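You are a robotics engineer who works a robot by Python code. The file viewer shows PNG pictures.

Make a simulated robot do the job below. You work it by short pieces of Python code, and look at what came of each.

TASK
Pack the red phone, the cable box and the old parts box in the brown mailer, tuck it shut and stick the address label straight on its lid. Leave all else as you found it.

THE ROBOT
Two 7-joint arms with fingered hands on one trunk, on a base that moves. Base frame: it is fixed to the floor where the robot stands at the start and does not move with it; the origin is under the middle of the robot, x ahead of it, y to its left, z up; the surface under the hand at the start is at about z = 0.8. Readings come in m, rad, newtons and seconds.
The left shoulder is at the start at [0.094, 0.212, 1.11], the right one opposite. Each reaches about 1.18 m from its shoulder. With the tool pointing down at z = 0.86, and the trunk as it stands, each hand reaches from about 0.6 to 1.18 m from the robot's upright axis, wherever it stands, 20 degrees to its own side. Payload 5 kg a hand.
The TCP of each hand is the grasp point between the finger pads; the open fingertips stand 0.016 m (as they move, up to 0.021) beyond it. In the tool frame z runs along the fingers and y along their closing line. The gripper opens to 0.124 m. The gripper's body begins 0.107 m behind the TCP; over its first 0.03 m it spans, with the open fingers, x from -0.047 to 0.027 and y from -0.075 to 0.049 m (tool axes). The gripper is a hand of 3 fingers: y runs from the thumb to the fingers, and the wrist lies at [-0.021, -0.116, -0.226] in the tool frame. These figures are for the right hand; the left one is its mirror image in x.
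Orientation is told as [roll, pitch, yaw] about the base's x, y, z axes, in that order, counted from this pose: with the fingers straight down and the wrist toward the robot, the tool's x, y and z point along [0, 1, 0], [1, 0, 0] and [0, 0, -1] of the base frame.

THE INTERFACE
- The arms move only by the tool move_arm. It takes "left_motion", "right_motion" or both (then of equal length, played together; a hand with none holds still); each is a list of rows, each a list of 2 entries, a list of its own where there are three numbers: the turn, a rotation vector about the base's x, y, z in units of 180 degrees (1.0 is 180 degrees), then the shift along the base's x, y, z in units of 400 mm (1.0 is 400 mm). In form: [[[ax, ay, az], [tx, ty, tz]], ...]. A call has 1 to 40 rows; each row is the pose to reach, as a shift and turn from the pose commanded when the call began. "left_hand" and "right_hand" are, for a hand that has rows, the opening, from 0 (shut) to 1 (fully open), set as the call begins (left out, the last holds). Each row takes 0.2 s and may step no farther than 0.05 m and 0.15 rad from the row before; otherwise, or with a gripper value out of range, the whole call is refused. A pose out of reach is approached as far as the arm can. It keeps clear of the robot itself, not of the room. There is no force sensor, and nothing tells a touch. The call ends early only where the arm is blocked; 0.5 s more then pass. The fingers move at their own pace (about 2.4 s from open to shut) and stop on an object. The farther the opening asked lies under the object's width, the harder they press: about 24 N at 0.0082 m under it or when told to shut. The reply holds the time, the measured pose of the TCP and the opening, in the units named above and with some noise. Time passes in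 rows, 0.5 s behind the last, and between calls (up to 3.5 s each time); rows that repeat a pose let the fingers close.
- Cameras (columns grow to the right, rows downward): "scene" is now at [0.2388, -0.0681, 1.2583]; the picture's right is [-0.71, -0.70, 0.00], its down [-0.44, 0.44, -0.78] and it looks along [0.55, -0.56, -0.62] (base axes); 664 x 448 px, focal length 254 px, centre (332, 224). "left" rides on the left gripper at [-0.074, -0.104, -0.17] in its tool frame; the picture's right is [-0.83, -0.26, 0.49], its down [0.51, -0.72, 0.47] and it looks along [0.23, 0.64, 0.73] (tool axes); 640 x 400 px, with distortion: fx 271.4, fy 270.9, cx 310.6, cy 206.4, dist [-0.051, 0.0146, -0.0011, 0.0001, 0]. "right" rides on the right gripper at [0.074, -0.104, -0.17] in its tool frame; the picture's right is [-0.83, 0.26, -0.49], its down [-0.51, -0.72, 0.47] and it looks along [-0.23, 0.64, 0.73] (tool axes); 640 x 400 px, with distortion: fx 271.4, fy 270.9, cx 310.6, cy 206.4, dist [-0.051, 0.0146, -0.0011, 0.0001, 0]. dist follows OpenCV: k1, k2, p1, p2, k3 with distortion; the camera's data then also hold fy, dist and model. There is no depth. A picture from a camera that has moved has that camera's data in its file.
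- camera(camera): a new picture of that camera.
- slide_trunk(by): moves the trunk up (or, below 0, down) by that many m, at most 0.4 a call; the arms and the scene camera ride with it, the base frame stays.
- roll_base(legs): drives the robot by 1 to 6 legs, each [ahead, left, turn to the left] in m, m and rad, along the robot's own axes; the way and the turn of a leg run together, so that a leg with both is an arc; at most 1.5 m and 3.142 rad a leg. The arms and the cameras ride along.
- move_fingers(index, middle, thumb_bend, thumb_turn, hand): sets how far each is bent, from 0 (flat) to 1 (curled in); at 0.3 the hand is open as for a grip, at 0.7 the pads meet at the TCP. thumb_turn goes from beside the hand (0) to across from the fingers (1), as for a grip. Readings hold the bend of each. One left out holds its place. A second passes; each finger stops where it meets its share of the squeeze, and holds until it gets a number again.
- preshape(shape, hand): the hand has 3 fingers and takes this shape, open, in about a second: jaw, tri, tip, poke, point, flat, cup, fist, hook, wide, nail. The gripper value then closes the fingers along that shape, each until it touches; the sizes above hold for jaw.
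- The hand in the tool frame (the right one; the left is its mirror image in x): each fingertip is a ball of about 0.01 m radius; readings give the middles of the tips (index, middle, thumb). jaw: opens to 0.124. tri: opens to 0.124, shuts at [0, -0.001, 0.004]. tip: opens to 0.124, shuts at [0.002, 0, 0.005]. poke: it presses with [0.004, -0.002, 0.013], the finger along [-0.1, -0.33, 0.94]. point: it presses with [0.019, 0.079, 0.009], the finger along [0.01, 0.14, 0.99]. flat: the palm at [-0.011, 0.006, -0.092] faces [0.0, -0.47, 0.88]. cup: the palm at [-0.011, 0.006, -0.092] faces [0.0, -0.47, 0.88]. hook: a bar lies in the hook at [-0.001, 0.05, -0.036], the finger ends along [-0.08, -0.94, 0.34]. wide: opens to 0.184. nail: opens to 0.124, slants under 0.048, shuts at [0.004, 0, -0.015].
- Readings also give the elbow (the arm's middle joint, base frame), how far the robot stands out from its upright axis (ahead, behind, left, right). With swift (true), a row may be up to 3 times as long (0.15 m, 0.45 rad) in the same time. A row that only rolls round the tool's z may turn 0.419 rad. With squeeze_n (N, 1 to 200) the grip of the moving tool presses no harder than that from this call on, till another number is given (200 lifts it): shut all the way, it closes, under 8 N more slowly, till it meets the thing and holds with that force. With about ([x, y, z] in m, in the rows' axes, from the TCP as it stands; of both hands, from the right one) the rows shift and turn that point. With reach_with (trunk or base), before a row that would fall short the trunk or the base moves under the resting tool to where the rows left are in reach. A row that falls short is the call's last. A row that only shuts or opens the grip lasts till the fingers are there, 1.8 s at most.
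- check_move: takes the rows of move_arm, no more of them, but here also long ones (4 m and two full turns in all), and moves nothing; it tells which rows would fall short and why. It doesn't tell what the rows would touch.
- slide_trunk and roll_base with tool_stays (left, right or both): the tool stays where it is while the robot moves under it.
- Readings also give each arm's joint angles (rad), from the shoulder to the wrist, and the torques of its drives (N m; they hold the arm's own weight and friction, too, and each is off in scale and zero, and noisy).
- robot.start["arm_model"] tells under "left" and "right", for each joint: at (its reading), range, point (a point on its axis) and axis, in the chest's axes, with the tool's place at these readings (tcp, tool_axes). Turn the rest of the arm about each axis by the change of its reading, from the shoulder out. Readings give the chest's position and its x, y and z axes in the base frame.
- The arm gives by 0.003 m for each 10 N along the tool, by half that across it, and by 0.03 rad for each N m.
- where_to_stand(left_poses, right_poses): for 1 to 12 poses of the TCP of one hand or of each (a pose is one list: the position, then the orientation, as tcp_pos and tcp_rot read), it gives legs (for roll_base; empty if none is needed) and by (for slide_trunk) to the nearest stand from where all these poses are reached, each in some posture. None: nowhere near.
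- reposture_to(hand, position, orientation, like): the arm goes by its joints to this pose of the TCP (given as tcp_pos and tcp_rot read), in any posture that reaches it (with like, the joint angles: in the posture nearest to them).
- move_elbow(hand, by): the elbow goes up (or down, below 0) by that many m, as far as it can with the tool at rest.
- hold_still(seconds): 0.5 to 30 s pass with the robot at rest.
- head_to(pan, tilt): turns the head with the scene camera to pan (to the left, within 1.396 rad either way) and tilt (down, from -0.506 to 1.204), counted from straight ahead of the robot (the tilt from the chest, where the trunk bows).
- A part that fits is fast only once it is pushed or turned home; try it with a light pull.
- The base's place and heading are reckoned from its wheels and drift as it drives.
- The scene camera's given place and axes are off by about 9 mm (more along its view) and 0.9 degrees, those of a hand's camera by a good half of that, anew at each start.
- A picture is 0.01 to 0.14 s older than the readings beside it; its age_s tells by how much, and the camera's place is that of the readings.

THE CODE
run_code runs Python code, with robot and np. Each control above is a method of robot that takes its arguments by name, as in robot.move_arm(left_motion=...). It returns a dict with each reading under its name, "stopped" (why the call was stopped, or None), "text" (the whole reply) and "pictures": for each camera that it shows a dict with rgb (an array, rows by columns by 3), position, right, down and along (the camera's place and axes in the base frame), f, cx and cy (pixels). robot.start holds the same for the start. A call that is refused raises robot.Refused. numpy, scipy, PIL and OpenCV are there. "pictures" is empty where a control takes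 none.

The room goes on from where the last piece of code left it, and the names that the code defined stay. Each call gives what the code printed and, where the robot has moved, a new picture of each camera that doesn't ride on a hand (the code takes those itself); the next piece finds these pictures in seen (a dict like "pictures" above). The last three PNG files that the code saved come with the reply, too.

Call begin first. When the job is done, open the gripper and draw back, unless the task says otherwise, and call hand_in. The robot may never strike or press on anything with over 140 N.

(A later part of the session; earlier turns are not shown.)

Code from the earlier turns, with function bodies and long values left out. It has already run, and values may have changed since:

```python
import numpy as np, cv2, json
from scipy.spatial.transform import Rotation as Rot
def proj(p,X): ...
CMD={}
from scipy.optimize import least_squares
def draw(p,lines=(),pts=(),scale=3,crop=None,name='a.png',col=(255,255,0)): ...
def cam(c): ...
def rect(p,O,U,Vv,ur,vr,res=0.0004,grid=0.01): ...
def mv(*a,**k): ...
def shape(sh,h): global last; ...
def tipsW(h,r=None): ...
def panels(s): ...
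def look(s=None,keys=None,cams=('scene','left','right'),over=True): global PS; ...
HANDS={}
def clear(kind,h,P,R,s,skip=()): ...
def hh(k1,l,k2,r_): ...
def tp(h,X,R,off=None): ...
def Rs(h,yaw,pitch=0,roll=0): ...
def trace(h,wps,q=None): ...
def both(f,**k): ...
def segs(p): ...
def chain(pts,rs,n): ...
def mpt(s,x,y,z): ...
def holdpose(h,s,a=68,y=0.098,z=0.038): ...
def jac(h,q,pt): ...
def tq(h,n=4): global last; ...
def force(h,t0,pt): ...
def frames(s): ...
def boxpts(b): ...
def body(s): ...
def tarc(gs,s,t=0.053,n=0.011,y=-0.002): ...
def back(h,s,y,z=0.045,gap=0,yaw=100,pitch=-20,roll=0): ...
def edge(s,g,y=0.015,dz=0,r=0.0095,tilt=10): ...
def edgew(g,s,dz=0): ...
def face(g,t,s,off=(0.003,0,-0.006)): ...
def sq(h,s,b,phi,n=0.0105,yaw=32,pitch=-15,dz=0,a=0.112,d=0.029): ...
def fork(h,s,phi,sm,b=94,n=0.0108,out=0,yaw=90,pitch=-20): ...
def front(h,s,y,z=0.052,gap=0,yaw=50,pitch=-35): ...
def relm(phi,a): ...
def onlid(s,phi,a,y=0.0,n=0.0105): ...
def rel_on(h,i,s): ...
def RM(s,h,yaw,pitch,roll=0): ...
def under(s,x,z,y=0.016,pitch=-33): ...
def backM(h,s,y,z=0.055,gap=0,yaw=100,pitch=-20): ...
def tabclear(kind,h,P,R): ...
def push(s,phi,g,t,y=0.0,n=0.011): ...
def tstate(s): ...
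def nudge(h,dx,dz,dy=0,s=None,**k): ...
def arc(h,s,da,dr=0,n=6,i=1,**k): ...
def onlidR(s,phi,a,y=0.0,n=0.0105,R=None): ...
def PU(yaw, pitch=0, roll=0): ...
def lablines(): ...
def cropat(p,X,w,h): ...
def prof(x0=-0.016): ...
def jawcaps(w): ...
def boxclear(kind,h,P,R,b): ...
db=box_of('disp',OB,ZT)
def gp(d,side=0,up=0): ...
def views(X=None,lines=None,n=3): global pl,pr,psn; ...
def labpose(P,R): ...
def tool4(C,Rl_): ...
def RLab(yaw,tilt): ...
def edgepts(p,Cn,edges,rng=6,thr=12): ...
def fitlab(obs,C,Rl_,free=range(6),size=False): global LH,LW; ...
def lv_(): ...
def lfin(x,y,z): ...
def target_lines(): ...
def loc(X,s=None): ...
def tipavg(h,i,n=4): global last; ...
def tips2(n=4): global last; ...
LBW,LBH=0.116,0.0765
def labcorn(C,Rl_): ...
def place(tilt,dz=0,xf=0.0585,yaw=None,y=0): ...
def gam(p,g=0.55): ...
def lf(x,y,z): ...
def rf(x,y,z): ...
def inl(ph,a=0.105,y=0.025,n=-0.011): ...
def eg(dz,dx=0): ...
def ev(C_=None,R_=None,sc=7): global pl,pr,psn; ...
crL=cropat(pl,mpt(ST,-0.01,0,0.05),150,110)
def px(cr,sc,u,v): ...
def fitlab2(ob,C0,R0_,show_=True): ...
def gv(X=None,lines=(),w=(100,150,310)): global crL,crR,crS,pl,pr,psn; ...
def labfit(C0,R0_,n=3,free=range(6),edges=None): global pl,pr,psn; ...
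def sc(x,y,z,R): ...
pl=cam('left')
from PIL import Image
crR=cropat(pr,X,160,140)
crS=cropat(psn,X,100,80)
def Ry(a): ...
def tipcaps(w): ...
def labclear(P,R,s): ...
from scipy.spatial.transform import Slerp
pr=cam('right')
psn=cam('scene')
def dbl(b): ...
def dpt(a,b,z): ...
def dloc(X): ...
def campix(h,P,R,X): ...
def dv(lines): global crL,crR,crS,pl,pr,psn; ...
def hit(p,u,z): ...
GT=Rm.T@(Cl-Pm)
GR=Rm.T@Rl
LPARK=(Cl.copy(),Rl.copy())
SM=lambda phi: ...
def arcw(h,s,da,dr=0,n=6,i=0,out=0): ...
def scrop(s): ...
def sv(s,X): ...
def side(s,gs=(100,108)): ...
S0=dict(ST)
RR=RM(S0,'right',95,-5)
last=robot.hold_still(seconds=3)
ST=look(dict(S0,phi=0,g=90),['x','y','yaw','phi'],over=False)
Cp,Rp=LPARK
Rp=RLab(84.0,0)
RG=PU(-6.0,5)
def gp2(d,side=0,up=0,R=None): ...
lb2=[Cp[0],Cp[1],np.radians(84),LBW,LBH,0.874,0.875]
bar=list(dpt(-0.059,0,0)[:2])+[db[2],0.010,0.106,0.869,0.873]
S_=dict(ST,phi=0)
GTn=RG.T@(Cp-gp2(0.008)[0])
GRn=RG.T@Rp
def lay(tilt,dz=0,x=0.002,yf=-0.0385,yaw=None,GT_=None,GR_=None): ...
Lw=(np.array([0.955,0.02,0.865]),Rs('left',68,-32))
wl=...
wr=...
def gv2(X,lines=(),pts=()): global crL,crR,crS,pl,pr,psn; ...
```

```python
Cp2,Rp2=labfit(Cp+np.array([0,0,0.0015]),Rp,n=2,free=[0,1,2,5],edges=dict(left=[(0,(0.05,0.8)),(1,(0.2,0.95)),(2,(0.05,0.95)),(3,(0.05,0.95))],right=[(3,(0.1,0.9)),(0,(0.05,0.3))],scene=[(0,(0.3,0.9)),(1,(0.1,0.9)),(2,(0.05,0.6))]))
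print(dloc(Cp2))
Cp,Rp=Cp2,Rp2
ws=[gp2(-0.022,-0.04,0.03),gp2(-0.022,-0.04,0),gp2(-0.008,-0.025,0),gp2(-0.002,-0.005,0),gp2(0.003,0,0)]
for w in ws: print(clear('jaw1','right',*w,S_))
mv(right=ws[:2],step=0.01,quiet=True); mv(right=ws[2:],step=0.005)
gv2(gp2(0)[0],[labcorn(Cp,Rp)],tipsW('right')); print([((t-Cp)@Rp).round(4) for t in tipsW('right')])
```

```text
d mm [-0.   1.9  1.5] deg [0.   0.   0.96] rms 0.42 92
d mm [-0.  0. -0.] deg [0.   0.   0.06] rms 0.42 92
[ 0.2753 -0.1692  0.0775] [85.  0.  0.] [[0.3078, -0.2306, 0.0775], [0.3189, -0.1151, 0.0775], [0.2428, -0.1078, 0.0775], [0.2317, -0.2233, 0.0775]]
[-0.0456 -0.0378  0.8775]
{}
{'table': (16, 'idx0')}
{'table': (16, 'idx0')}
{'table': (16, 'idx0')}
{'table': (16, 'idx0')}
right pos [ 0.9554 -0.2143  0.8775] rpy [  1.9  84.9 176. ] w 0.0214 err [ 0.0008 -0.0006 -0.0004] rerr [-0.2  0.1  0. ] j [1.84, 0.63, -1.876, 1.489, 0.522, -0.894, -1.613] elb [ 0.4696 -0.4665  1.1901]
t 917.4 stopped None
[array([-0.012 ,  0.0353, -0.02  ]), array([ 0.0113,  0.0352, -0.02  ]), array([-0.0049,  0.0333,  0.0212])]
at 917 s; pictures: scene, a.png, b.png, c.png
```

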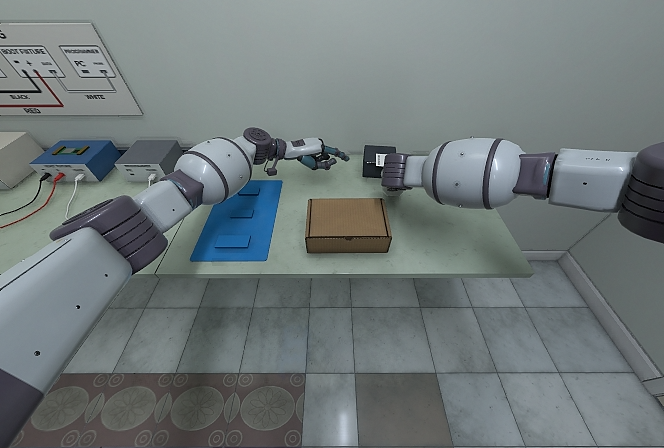

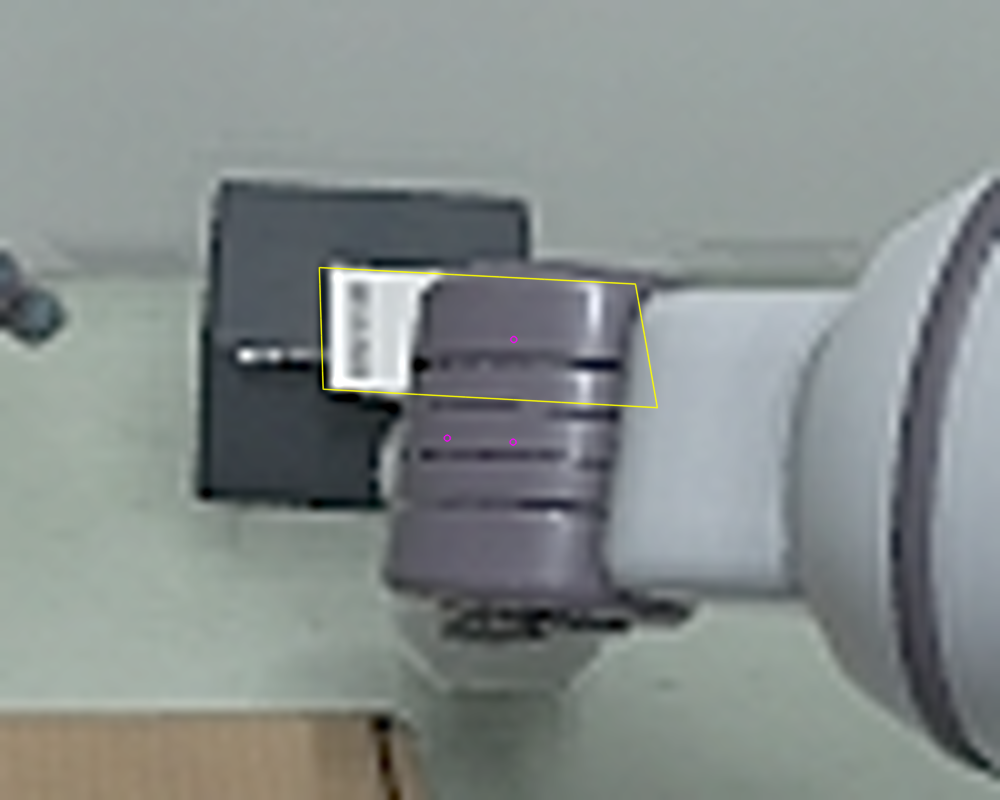

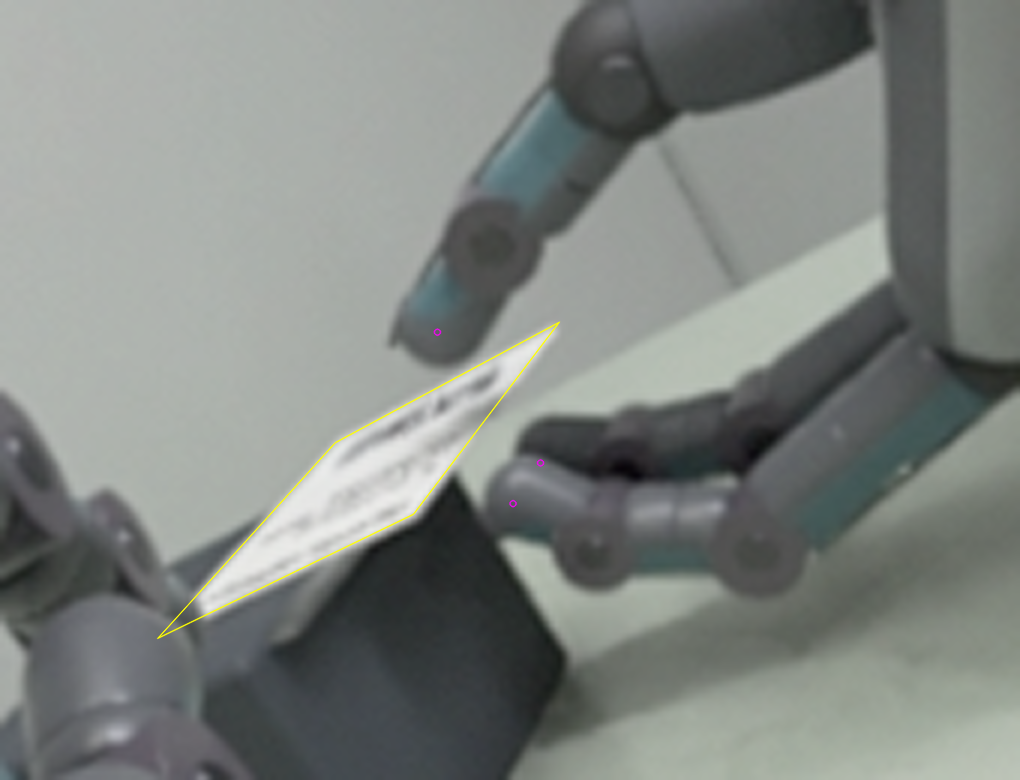

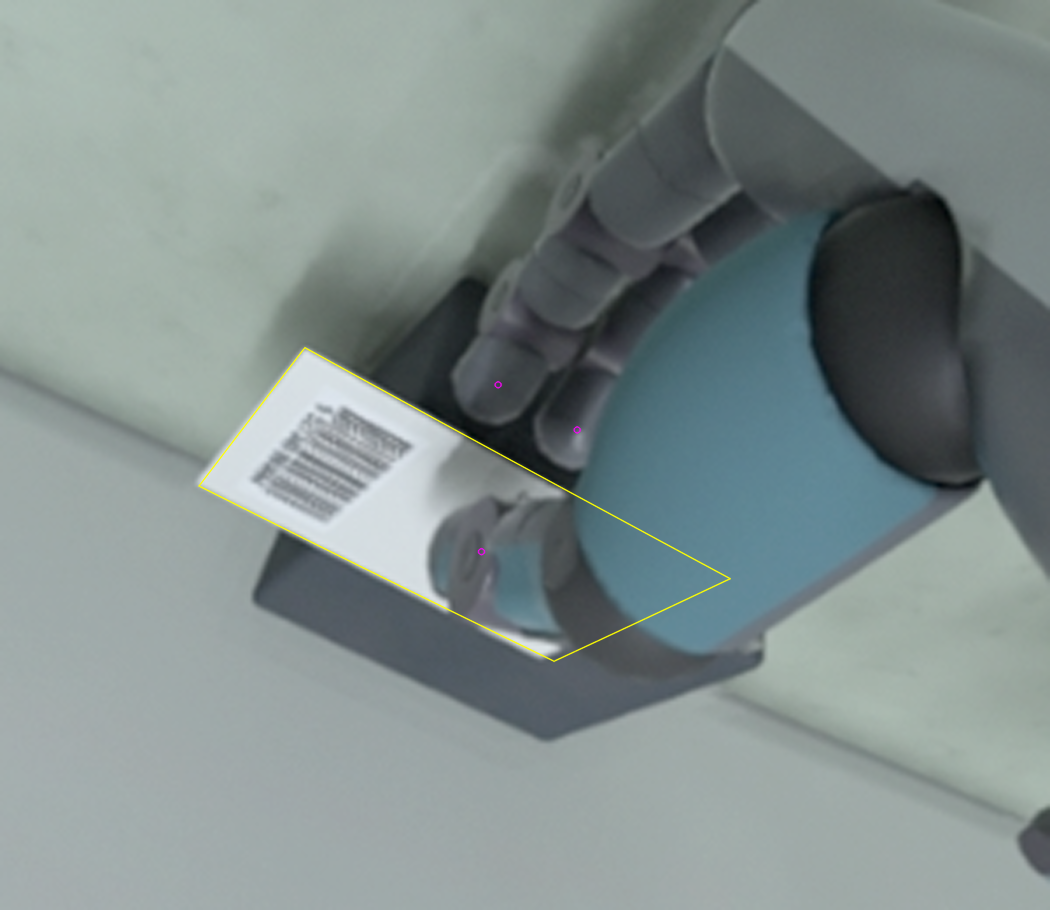

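```python
mv(right=gp2(0.0072,0,0.0),step=0.002,quiet=True)
mv(right=CMD['right'],rh=0.0,hold=8,squeeze_n=9)
print(last['right_fingertips'],[((t-Cp)@Rp).round(4) for t in tipsW('right')])
P0_,R0r=CMD['right']
GT=R0r.T@(Cp-P0_); GR=R0r.T@Rp
mv(right=[(P0_+np.array([-0.002,0,0.003]),R0r),(P0_+np.array([-0.004,0,0.012]),R0r)],step=0.002)
gv2(gp2(0)[0],[labcorn(*labpose(*CMD['right']))],tipsW('right')); print(last['right_fingertips'])
```

```text
right pos [ 0.9594 -0.2139  0.877 ] rpy [  1.8  84.9 175.8] w 0.0 err [ 0.0007  0.0002 -0.0009] rerr [-0.2  0.1  0. ] j [1.84, 0.625, -1.876, 1.478, 0.527, -0.888, -1.62] elb [ 0.468  -0.464   1.1897]
t 921.0 stopped None
[[0.0087, 0.0082, 0.0039], [-0.0157, 0.0083, 0.0055], [0.001, -0.0077, 0.0026]] [array([-0.0125,  0.032 , -0.009 ]), array([ 0.0119,  0.0299, -0.0093]), array([-0.0047,  0.0317,  0.0069])]
right pos [ 0.9554 -0.214   0.891 ] rpy [  1.4  84.9 175.6] w 0.0 err [0.0007 0.0001 0.0011] rerr [-0.1  0.2  0.2] j [1.854, 0.637, -1.871, 1.503, 0.539, -0.904, -1.627] elb [ 0.4653 -0.4679  1.1985]
t 922.7 stopped None
[[0.0096, 0.0097, 0.0043], [-0.0157, 0.0083, 0.0055], [0.001, -0.0077, 0.0026]]
at 923 s; pictures: scene, a.png, b.png, c.png
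```

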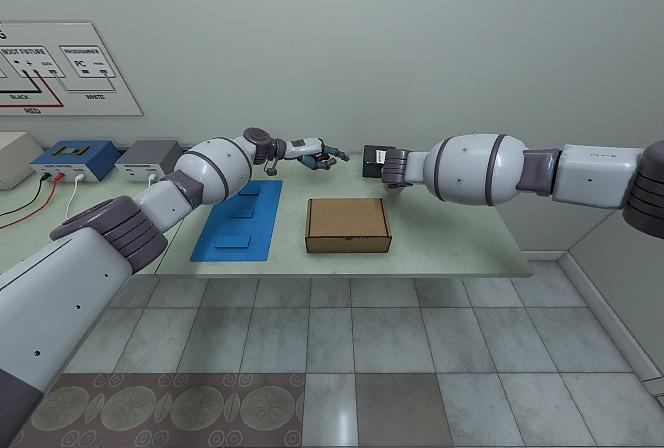

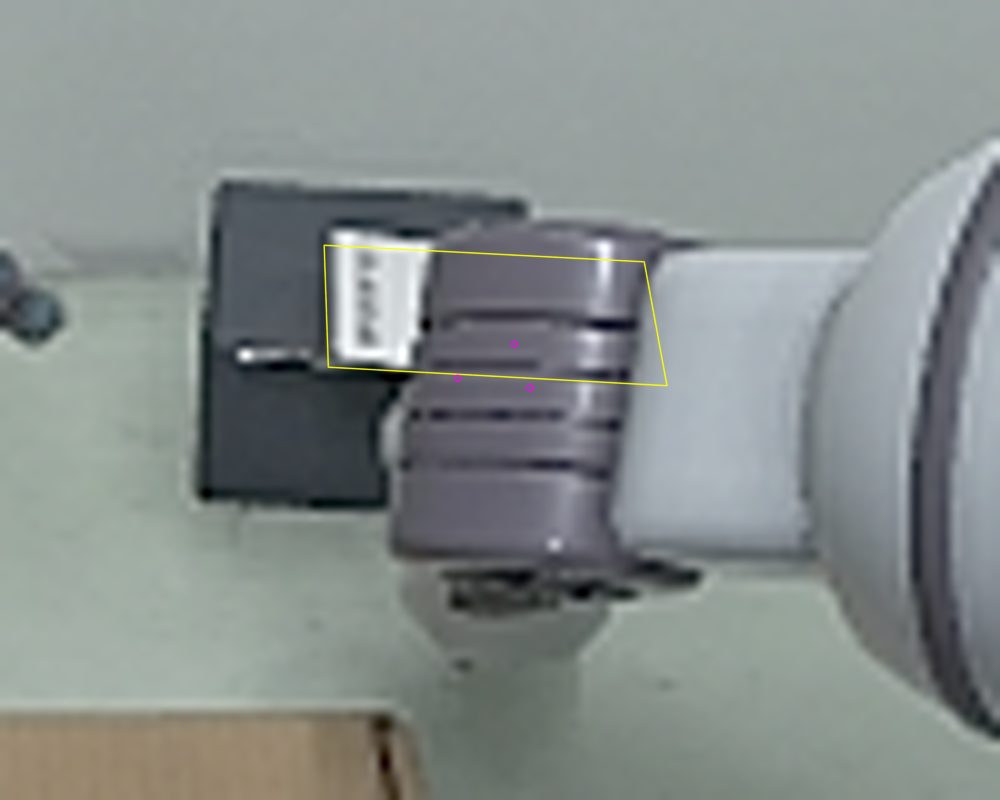

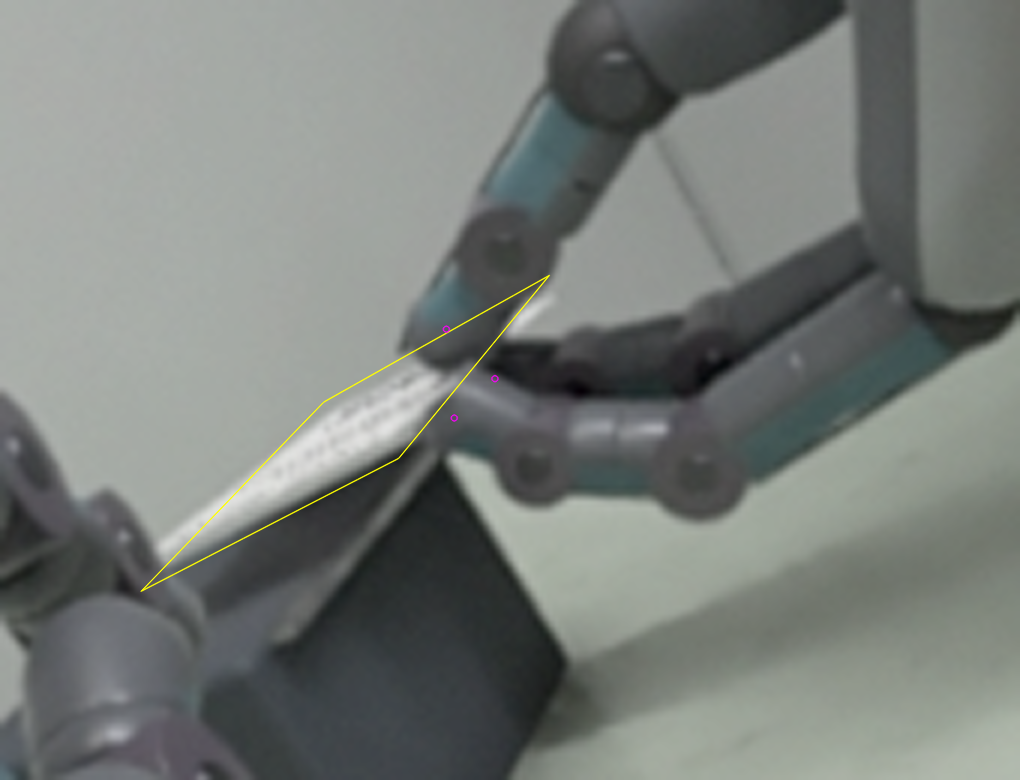

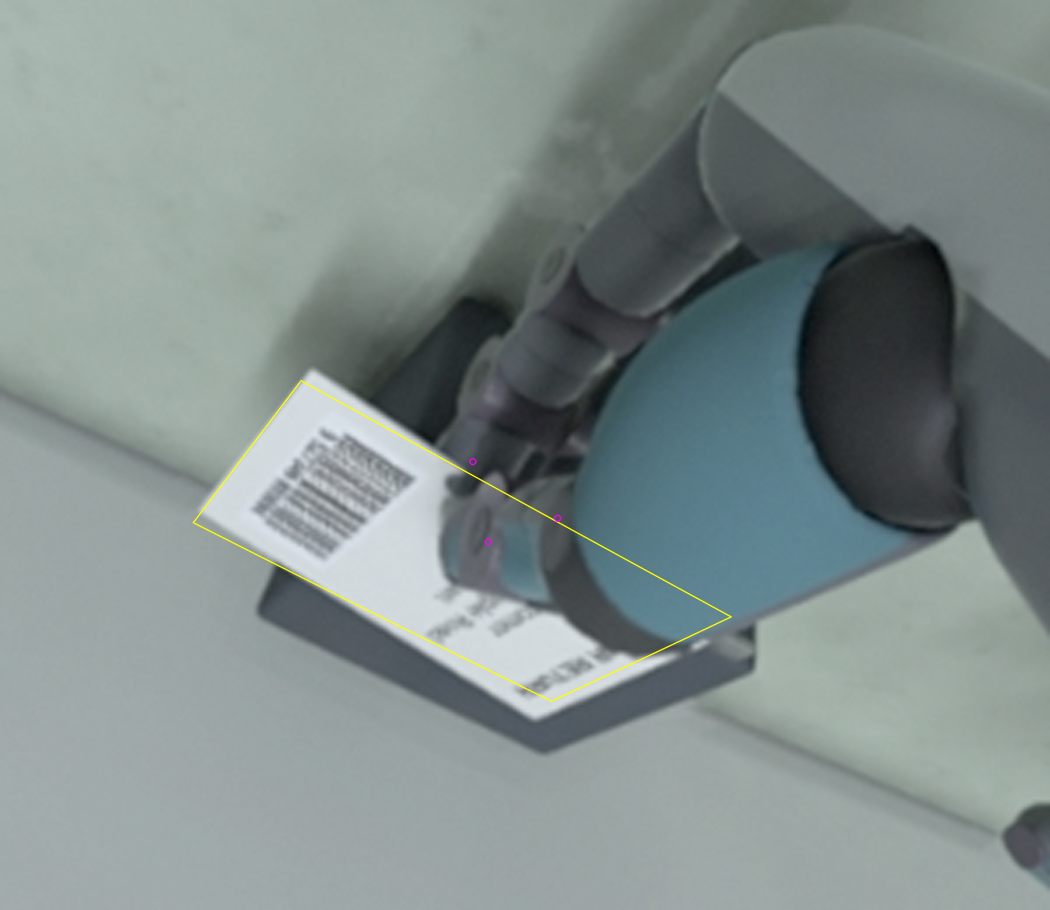

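```python
Cl,Rl=labpose(*CMD['right'])
ob=[(pr,(3,),px(crR,3.5,313,368)),(pr,(0,),px(crR,3.5,197,513)),(pr,(1,),px(crR,3.5,535,721)),(pr,2,px(crR,3.5,430,443)),(pr,1,px(crR,3.5,660,662))]
ob+=[(pl,(3,),px(crL,6,558,292)),(pl,(2,),px(crL,6,398,452)),(pl,1,px(crL,6,200,550)),(pl,0,px(crL,6,165,542)),(pl,0,px(crL,6,280,447)),(pl,3,px(crL,6,380,377))]
ob+=[(psn,(1,),px(crS,10,332,232)),(psn,(2,),px(crS,10,335,360))]
Cl,Rl=fitlab2(ob,Cl,Rl)
Cl,Rl=labfit(Cl,Rl,n=2,edges=dict(right=[(3,(0.05,0.95)),(0,(0.05,0.95)),(1,(0.05,0.5)),(2,(0.72,0.95))],left=[(0,(0.05,0.8)),(1,(0.2,0.95))],scene=[(1,(0.1,0.9))]))
print([((t-Cl)@Rl).round(4) for t in tipsW('right')])
Pm,Rm=CMD['right']; GT=Rm.T@(Cl-Pm); GR=Rm.T@Rl; print(GT,GR.round(3))
gv2(gp2(0)[0],[labcorn(Cl,Rl)],tipsW('right'))
```

```text
res [-0.3 -0.6 -1.1  0.4  1.9 -1.1 -0.4  0.3  0.1 -0.2 -2.2  0.3  1.5  0.  -0.   0.5 -0.3 -0.1 -0.7 -0.2]
[ 0.272  -0.1696  0.0898] [83.9 -3.3 -2. ]
corners [[0.3032, -0.2316, 0.0877], [0.3166, -0.1166, 0.0945], [0.2407, -0.1076, 0.0918], [0.2273, -0.2226, 0.085]]
d mm [ 0.8 -3.8 -1.6] deg [ 0.13 -1.09 -0.1 ] rms 0.49 76
d mm [-0.  -0.1 -0. ] deg [ 0.02 -0.04 -0.05] rms 0.49 76
[ 0.276  -0.1692  0.0883] [83.7 -4.5 -1.8] [[0.3071, -0.2312, 0.085], [0.3207, -0.1163, 0.094], [0.2448, -0.1071, 0.0916], [0.2312, -0.222, 0.0825]]
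[array([-0.0153,  0.0362, -0.005 ]), array([ 0.0101,  0.0351, -0.0058]), array([-0.0053,  0.0359,  0.0118])]
[-0.0051 -0.0019  0.0402] [[-0.997 -0.007  0.078]
 [-0.078  0.119 -0.99 ]
 [-0.002 -0.993 -0.119]]
at 923 s; pictures: a.png, b.png, c.png
```

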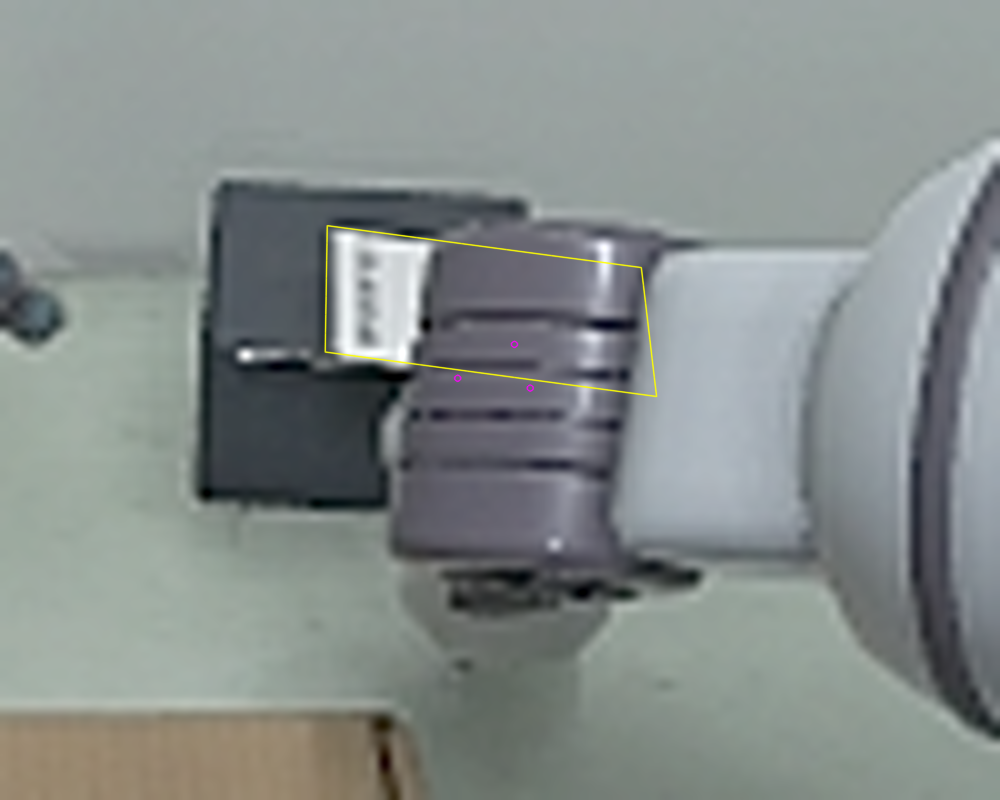

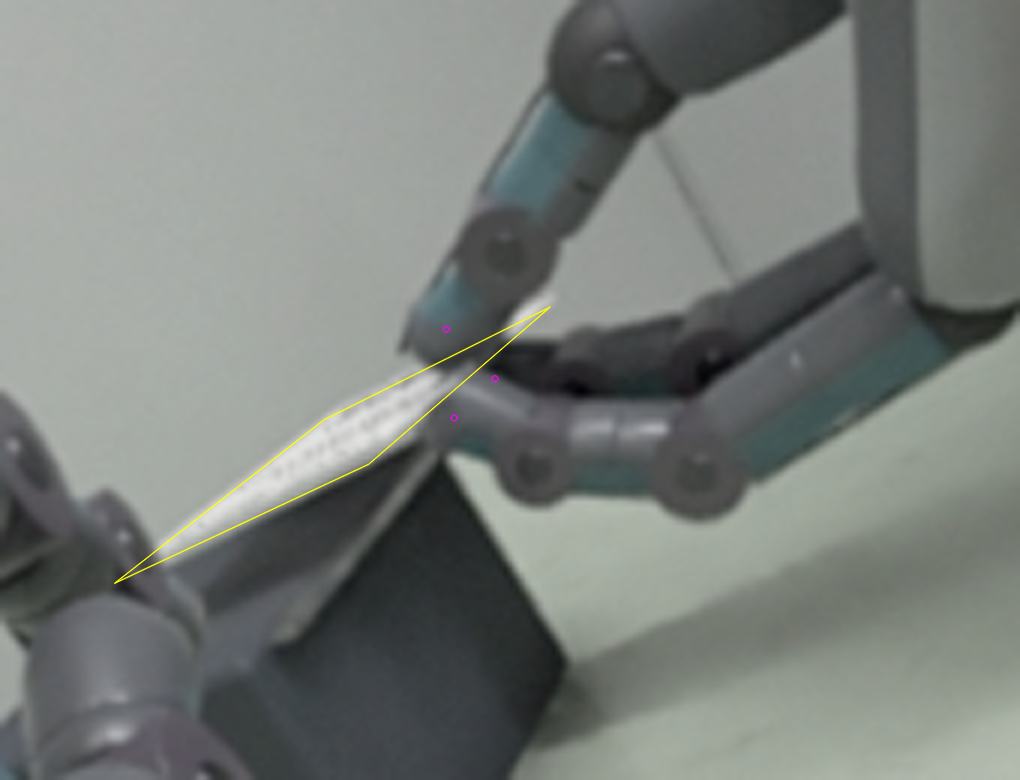

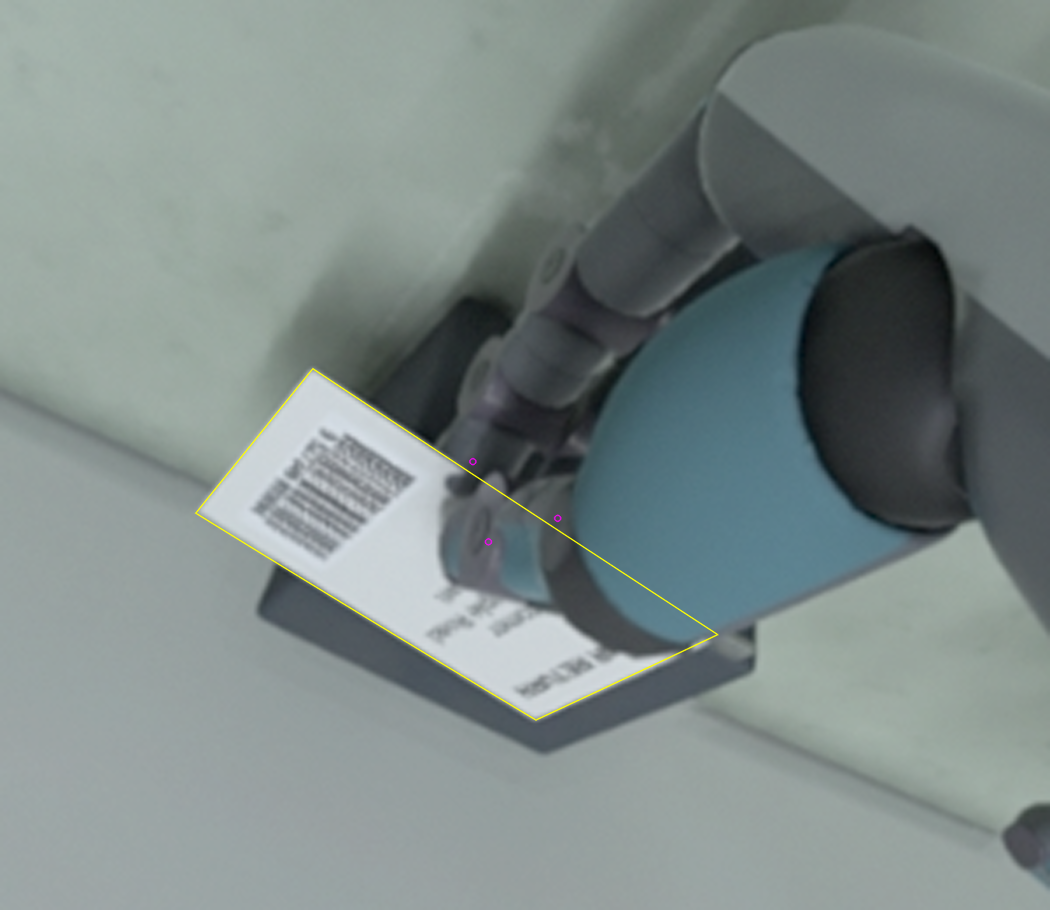

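```python
def edgeoff(p,Cn):
    out=[]
    for e,tt in [(3,(0.1,0.9)),(0,(0.1,0.9)),(1,(0.05,0.5)),(2,(0.72,0.95))]:
        pts=edgepts(p,Cn,[(e,tt)],4)
        out.append(round(float(np.mean([(u-proj(p,Cn[e]+(Cn[e+1]-Cn[e])*t)[0])@n for e,t,u,n in pts])),2) if pts else None)
    return out
p0=cam('right'); g0=p0['rgb'].astype(np.float32).mean(2)
x0,y0=int(crR[0]+200/3.5),int(crR[1]+360/3.5)
def shift(p):
    g=p['rgb'].astype(np.float32).mean(2); return np.round(cv2.phaseCorrelate(g0[y0+12:y0+60,x0+10:x0+66],g[y0+12:y0+60,x0+10:x0+66],cv2.createHanningWindow((56,48),cv2.CV_32F))[0],2)
for k in range(3):
    last=robot.hold_still(seconds=4); print(shift(cam('right')),last['right_fingertips'])
```

```text
[ 0.37 -0.27] [[0.0082, 0.0102, 0.005], [-0.0157, 0.0083, 0.0055], [0.0012, -0.007, 0.0023]]
[ 0.37 -0.28] [[0.0082, 0.0102, 0.005], [-0.0157, 0.0083, 0.0055], [0.0012, -0.007, 0.0023]]
[-0.46  0.81] [[0.0087, 0.0094, 0.0051], [-0.0157, 0.0083, 0.0055], [0.0003, -0.0078, 0.004]]
at 935 s; pictures: scene
```

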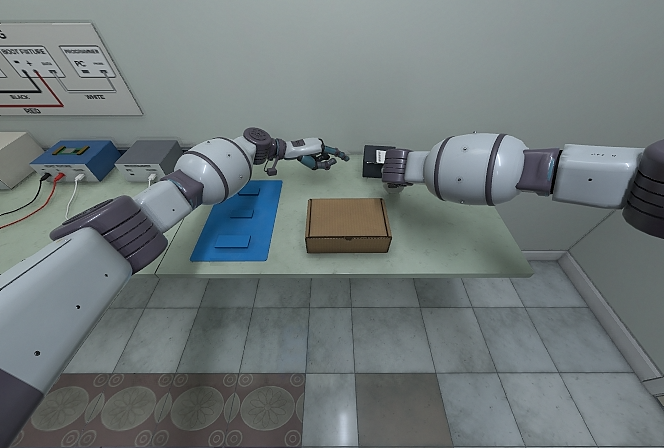

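```python
GT=GT+np.array([0,0,-0.003])
tgt=mpt(ST,0,0.01,0.085)
for P,yaw,pitch in [((0.55,0.12,0.86),35,-30),((0.56,0.10,0.86),30,-30),((0.57,0.14,0.87),40,-32),((0.57,0.12,0.88),35,-25),((0.58,0.10,0.88),28,-25)]:
    Lw=(np.array(P),Rs('left',yaw,pitch)); print(P,yaw,campix('left',*Lw,tgt),clear('point','left',*Lw,S_),tabclear('point','left',*Lw),hh('point',Lw,'jaw1',lay(30))); trace('left',[Lw],np.array([0.93,0.9,-1.2,2.3,-0.1,-1.0,1.0]))
P0_,R0r=CMD['right']
Rend=lay(30)[1]; sl=Slerp([0,1],Rot.from_matrix([R0r,Rend]))
wr=[(P0_+np.array([-0.01,0,0.06]),R0r),(np.array([0.87,-0.17,0.975]),sl(0.3).as_matrix()),(np.array([0.78,-0.08,0.975]),sl(0.65).as_matrix()),lay(30,0.05),lay(30,0.015)]
trace('right',wr)
for w in wr: print(clear('jaw0','right',*w,S_),labclear(*w,S_))
```

```text
(0.55, 0.12, 0.86) 35 (array([319., 152.]), array([0.364, 0.16 , 0.955]), np.float64(0.41)) {} (85, 'th1') (79, 'idx2', 'idx0')
left [ 0.88  1.17 -1.09  2.35 -0.12 -0.55  1.15] marg 0.17 0.0 0.0
(0.56, 0.1, 0.86) 30 (array([323., 152.]), array([0.371, 0.123, 0.955]), np.float64(0.388)) {} (81, 'th1') (64, 'idx2', 'idx0')
left [ 0.88  1.08 -1.09  2.36 -0.15 -0.71  1.16] marg 0.16 0.0 0.0
(0.57, 0.14, 0.87) 40 (array([330., 159.]), array([0.386, 0.198, 0.959]), np.float64(0.413)) {} (90, 'th1') (65, 'idx2', 'idx0')
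left [ 0.92  1.22 -1.09  2.28 -0.06 -0.36  1.11] marg 0.23 0.0 0.0
(0.57, 0.12, 0.88) 35 (array([326., 151.]), array([0.391, 0.155, 0.99 ]), np.float64(0.392)) {} (100, 'th1') (55, 'idx2', 'idx0')
left [ 1.05  1.16 -1.15  2.34  0.16 -0.63  0.98] marg 0.17 0.0 0.0
(0.58, 0.1, 0.88) 28 (array([336., 151.]), array([0.399, 0.113, 0.99 ]), np.float64(0.368)) {} (99, 'th1') (39, 'idx2', 'idx0')
left [ 1.01  1.05 -1.11  2.36  0.07 -0.83  1.05] marg 0.15 0.0 0.0
right [ 1.93  0.68 -1.86  1.6   0.6  -0.97 -1.66] marg 0.71 0.0 0.0
right [ 1.96  0.57 -1.77  1.67  0.83 -1.39 -1.33] marg 0.61 0.0 0.0
right [ 1.92  0.36 -1.65  1.56  1.11 -1.72 -0.89] marg 0.29 0.0 0.0
right [ 1.85  0.26 -1.52  1.41  1.35 -1.84 -0.49] marg 0.17 0.0 0.0
right [ 1.82  0.25 -1.54  1.4   1.32 -1.8  -0.49] marg 0.21 0.0 0.0
{} ({}, np.float64(0.943))
{} ({}, np.float64(0.954))
{} ({}, np.float64(0.94))
{} ({}, np.float64(0.922))
{} ({'lid': 15, 'T': 22, 'wB': 21, 'wF': 24}, np.float64(0.887))
at 935 s; pictures: none, as the robot has not moved
```

```python
Lw=(np.array([0.55,0.125,0.865]),Rs('left',32,-29))
wl=[(np.array([0.94,0.10,0.95]),Rs('left',68,-28)),(np.array([0.76,0.25,0.98]),Rs('left',68,-22)),(np.array([0.59,0.21,0.97]),Rs('left',50,-22)),(np.array([0.555,0.16,0.92]),Rs('left',36,-26)),Lw]
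for a in wl: print(clear('point','left',*a,S_),tabclear('point','left',*a))
mv(left=wl,step=0.03,rstep=0.08)
print(shift(cam('right')))
mv(right=wr[:4],step=0.015,rstep=0.06)
print(shift(cam('right')))
mv(right=wr[4],step=0.008)
def tgt_lines(x=0.002): return [labcorn(mpt(ST,x,0,0.072),RLab(ST['yaw'],0)),np.r_[panels(S_)['lid'],panels(S_)['lid'][:1]]]
Cl,Rl=labpose(*CMD['right'])
gv2(mpt(ST,0,-0.01,0.09),[labcorn(Cl,Rl)]+tgt_lines(),tipsW('right'))
```

```text
{} (169, 'th1')
{} (199, 'th1')
{} (189, 'th1')
{} (141, 'th1')
{} (89, 'th1')
left pos [0.5492 0.1253 0.8631] rpy [ -0.3 -29.3 -31.9] w 0.0 err [-0.0008  0.0003 -0.0019] rerr [-0.4 -0.1  0. ] j [0.953, 1.18, -1.18, 2.36, -0.169, -0.62, 1.237] elb [0.1798 0.6392 1.095 ]
t 940.2 stopped None
[-0.4   0.89]
right pos [ 0.7143 -0.0216  0.9617] rpy [ 6.  52.9 97.9] w 0.0 err [-0.0001 -0.0004 -0.0006] rerr [-0.  -0.1  0. ] j [1.911, 0.255, -1.611, 1.408, 1.424, -1.773, -0.475] elb [ 0.5343 -0.2963  1.2267]
t 947.0 stopped None
[-0.2   1.13]
right pos [ 0.7148 -0.022   0.9264] rpy [ 6.  52.9 97.9] w 0.0 err [ 0.0004 -0.0007 -0.0009] rerr [-0.  -0.1  0. ] j [1.871, 0.25, -1.625, 1.391, 1.389, -1.742, -0.48] elb [ 0.5355 -0.294   1.2041]
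t 948.5 stopped None
at 948 s; pictures: scene, a.png, b.png, c.png
```

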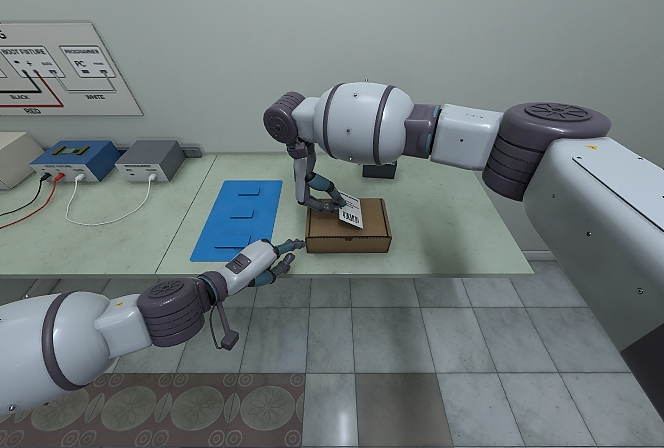

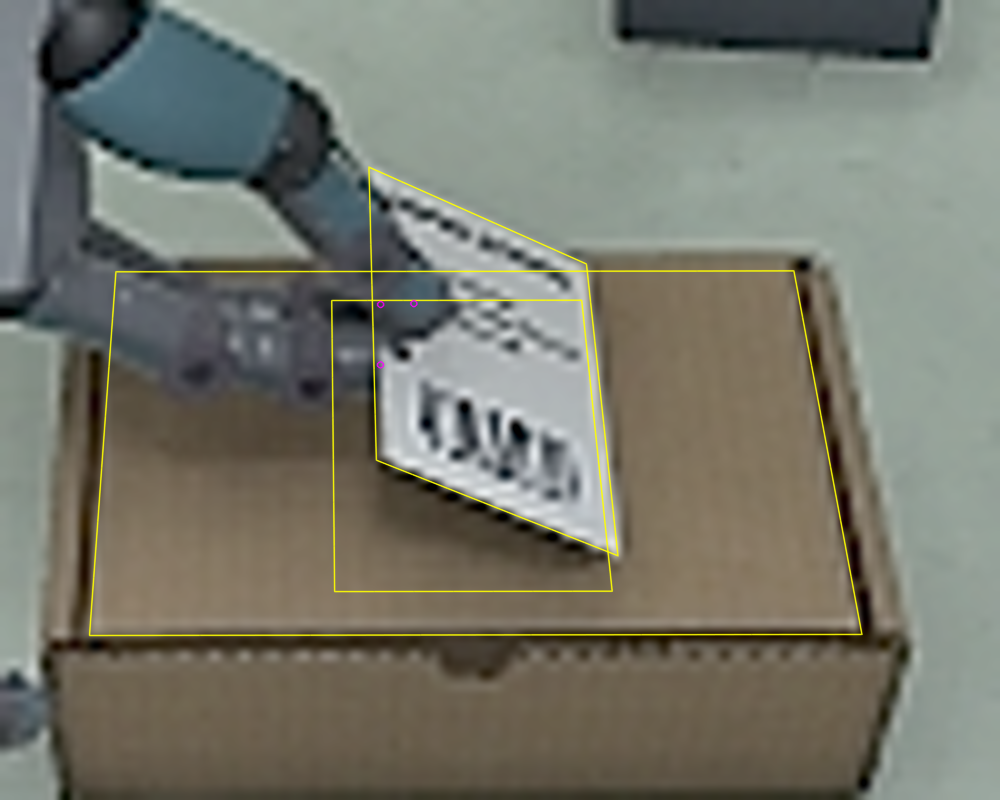

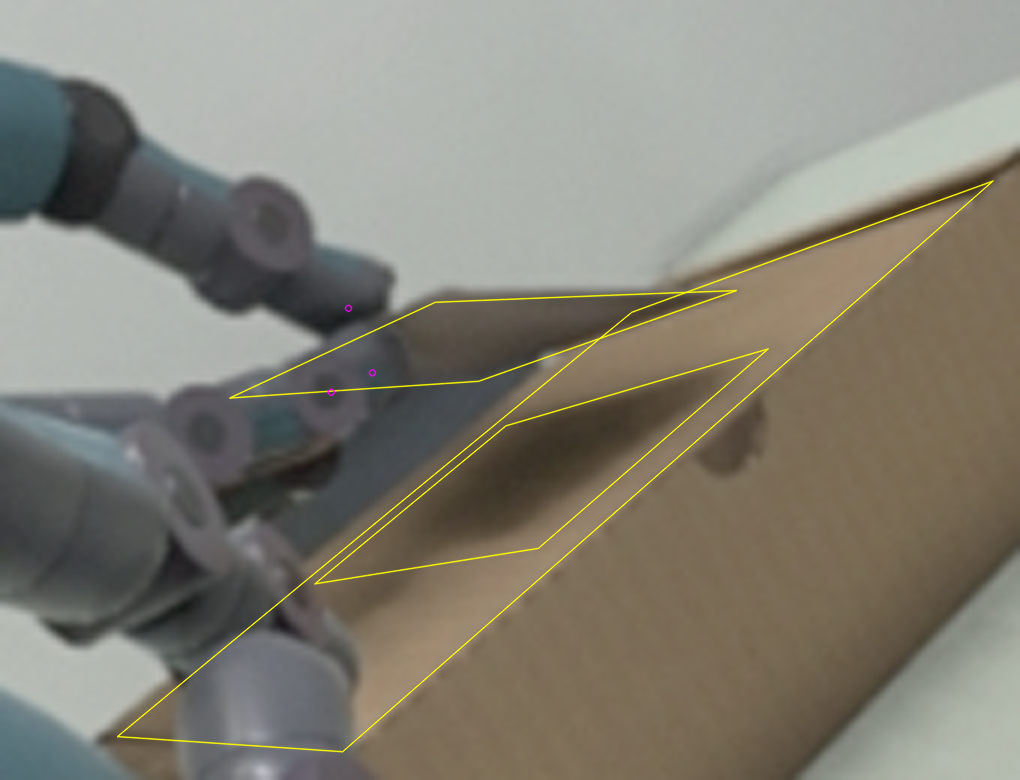

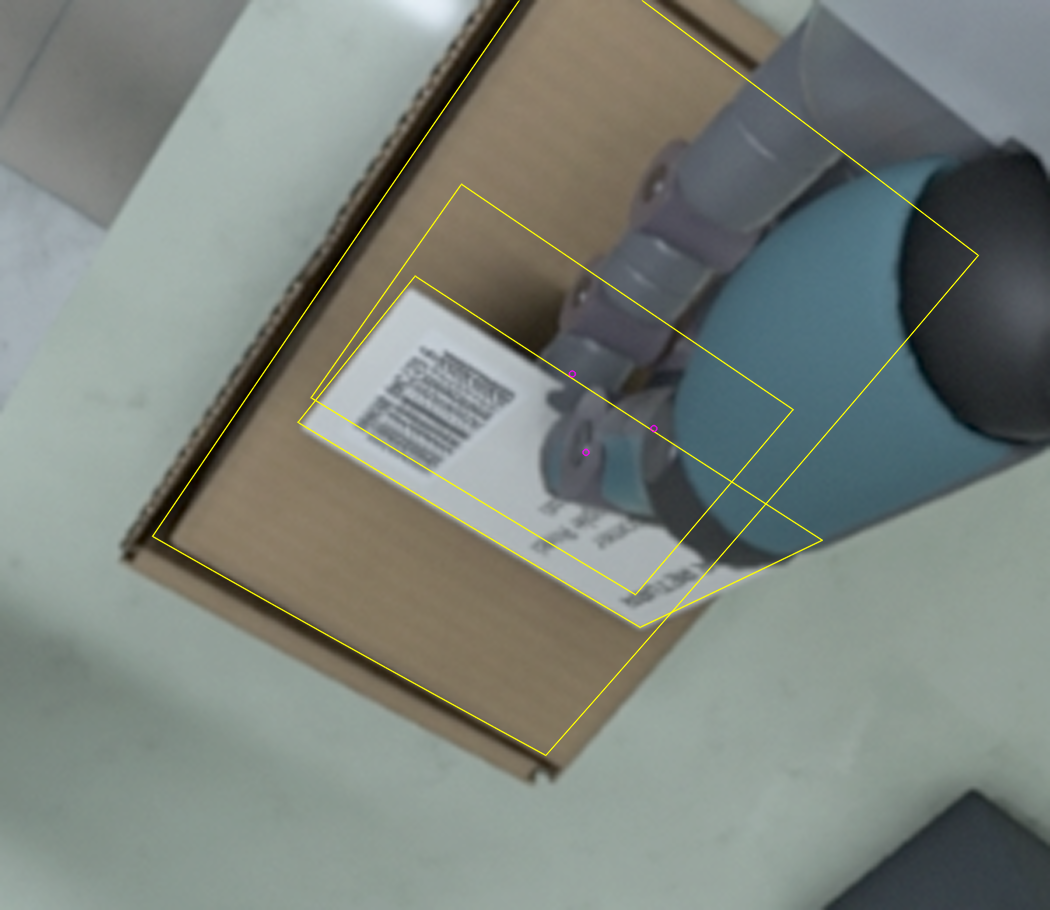

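```python
ob=[(pr,(3,),px(crR,3.5,412,289)),(pr,(0,),px(crR,3.5,303,425)),(pr,(1,),px(crR,3.5,643,629)),(pr,2,px(crR,3.5,535,360)),(pr,1,px(crR,3.5,765,570))]
ob+=[(pl,(3,),px(crL,6,447,290)),(pl,3,px(crL,6,640,290)),(pl,1,px(crL,6,440,383)),(pl,0,px(crL,6,540,358)),(pl,0,px(crL,6,660,315)),(pl,2,px(crL,6,400,313))]
ob+=[(psn,(2,),px(crS,10,370,170)),(psn,(1,),px(crS,10,588,266)),(psn,(0,),px(crS,10,618,555)),(psn,(3,),px(crS,10,380,461))]
Cl,Rl=fitlab2(ob,Cl,Rl)
print([((t-Cl)@Rl).round(4) for t in tipsW('right')])
def lidviews(z=0.072,name='a.png'):
    C_,ex,ey,ez,*_=frames(ST)
    ims=[rect(gam(p,0.7),C_+z*ez,-ey,ex,(-0.125,0.125),(-0.09,0.095),res=0.0004) for p in (pr,psn)]
    Image.fromarray(np.hstack(ims)).save(name)
lidviews()
```

```text
res [-0.3 -1.1 -0.9  0.7  0.2 -0.3  0.9 -0.4 -1.2  0.8 -0.3  0.4  0.5  0.5 -0.1  0.1 -0.6 -0.2 -0.4  0.4 -0.1  0.4 -0.3]
[ 0.0028 -0.0063  0.1062] [ 1.2 -0.1 31. ]
corners [[-0.0547, -0.0399, 0.0864], [0.0613, -0.0384, 0.0866], [0.0604, 0.0272, 0.126], [-0.0556, 0.0257, 0.1259]]
[array([-0.0146,  0.0328, -0.0079]), array([ 0.01  ,  0.0317, -0.008 ]), array([-0.005 ,  0.0321,  0.0087])]
at 948 s; pictures: a.png
```

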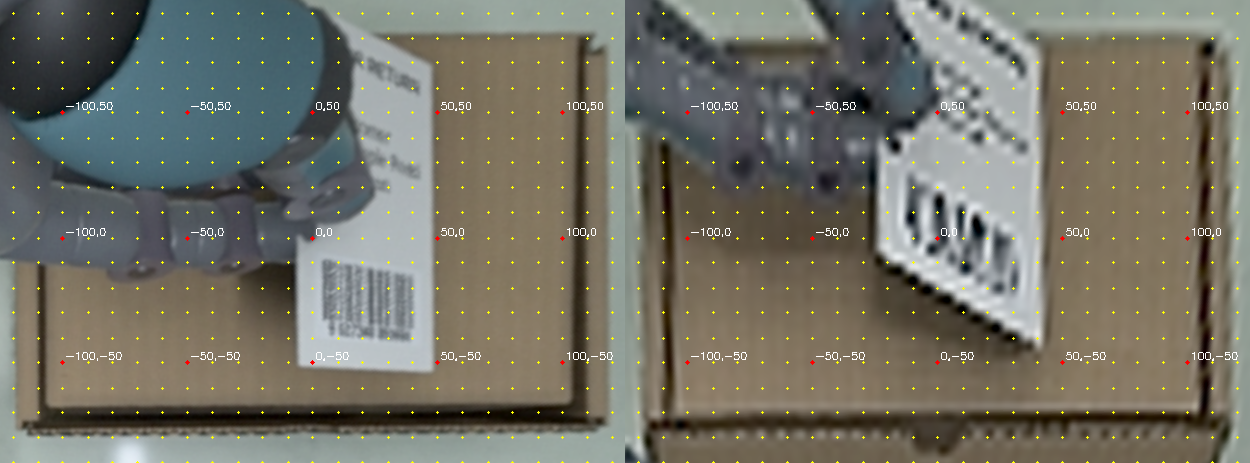

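```python
def tri(obs,X0):
    s_=least_squares(lambda X:np.concatenate([proj(p,X)[0]-u for p,u in obs]),X0,x_scale=0.01); return s_.x,s_.fun.round(1)
C_,ex,ey,ez,*_=frames(ST)
def fromrect(p,u,v,off=0): return proj(p,C_+0.072*ez-ey*(-0.125+(u-off)*0.0004)+ex*(0.095-v*0.0004))[0]
for name,a,b in [('FR',(572,404),(1198,411)),('RR',(588,35),(1202,37)),('FL',(46,408),(677,413))]:
    X,res=tri([(pr,fromrect(pr,*a)),(psn,fromrect(psn,*b,625))],C_+0.07*ez); print(name,loc(X),res)
for name,a,b in [('wall FR',(606,426),(1230,428)),('wall RR',(608,45),(1230,43))]:
    X,res=tri([(pr,fromrect(pr,*a)),(psn,fromrect(psn,*b,625))],C_+0.07*ez); print(name,loc(X),res)
print(loc(pr['position']),loc(pl['position']),loc(psn['position']))
draw(gam(pl,0.7),[],[],scale=5,crop=cropat(pl,mpt(ST,0,0,0.06),230,190),name='b.png')
draw(gam(pr,0.6),[],[],scale=6,crop=cropat(pr,mpt(ST,0,-0.1,0.07),190,150),name='c.png')
```

```text
FR [-0.0666 -0.1056  0.0696] [ 0.  -0.1  0.2 -0.2]
RR [ 0.0777 -0.1059  0.077 ] [-0.  -0.2  0.4 -0.6]
FL [-0.0682  0.1065  0.0694] [-0.1  0.2 -0.7  0. ]
wall FR [-0.0754 -0.1176  0.0717] [ 0.  -0.1  0.1 -0.2]
wall RR [ 0.0758 -0.1165  0.074 ] [-0. -0.  0. -0.]
[-0.0713  0.0951  0.3213] [-0.3507  0.2006  0.1588] [-0.5044  0.0452  0.6091]
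at 948 s; pictures: b.png, c.png
```

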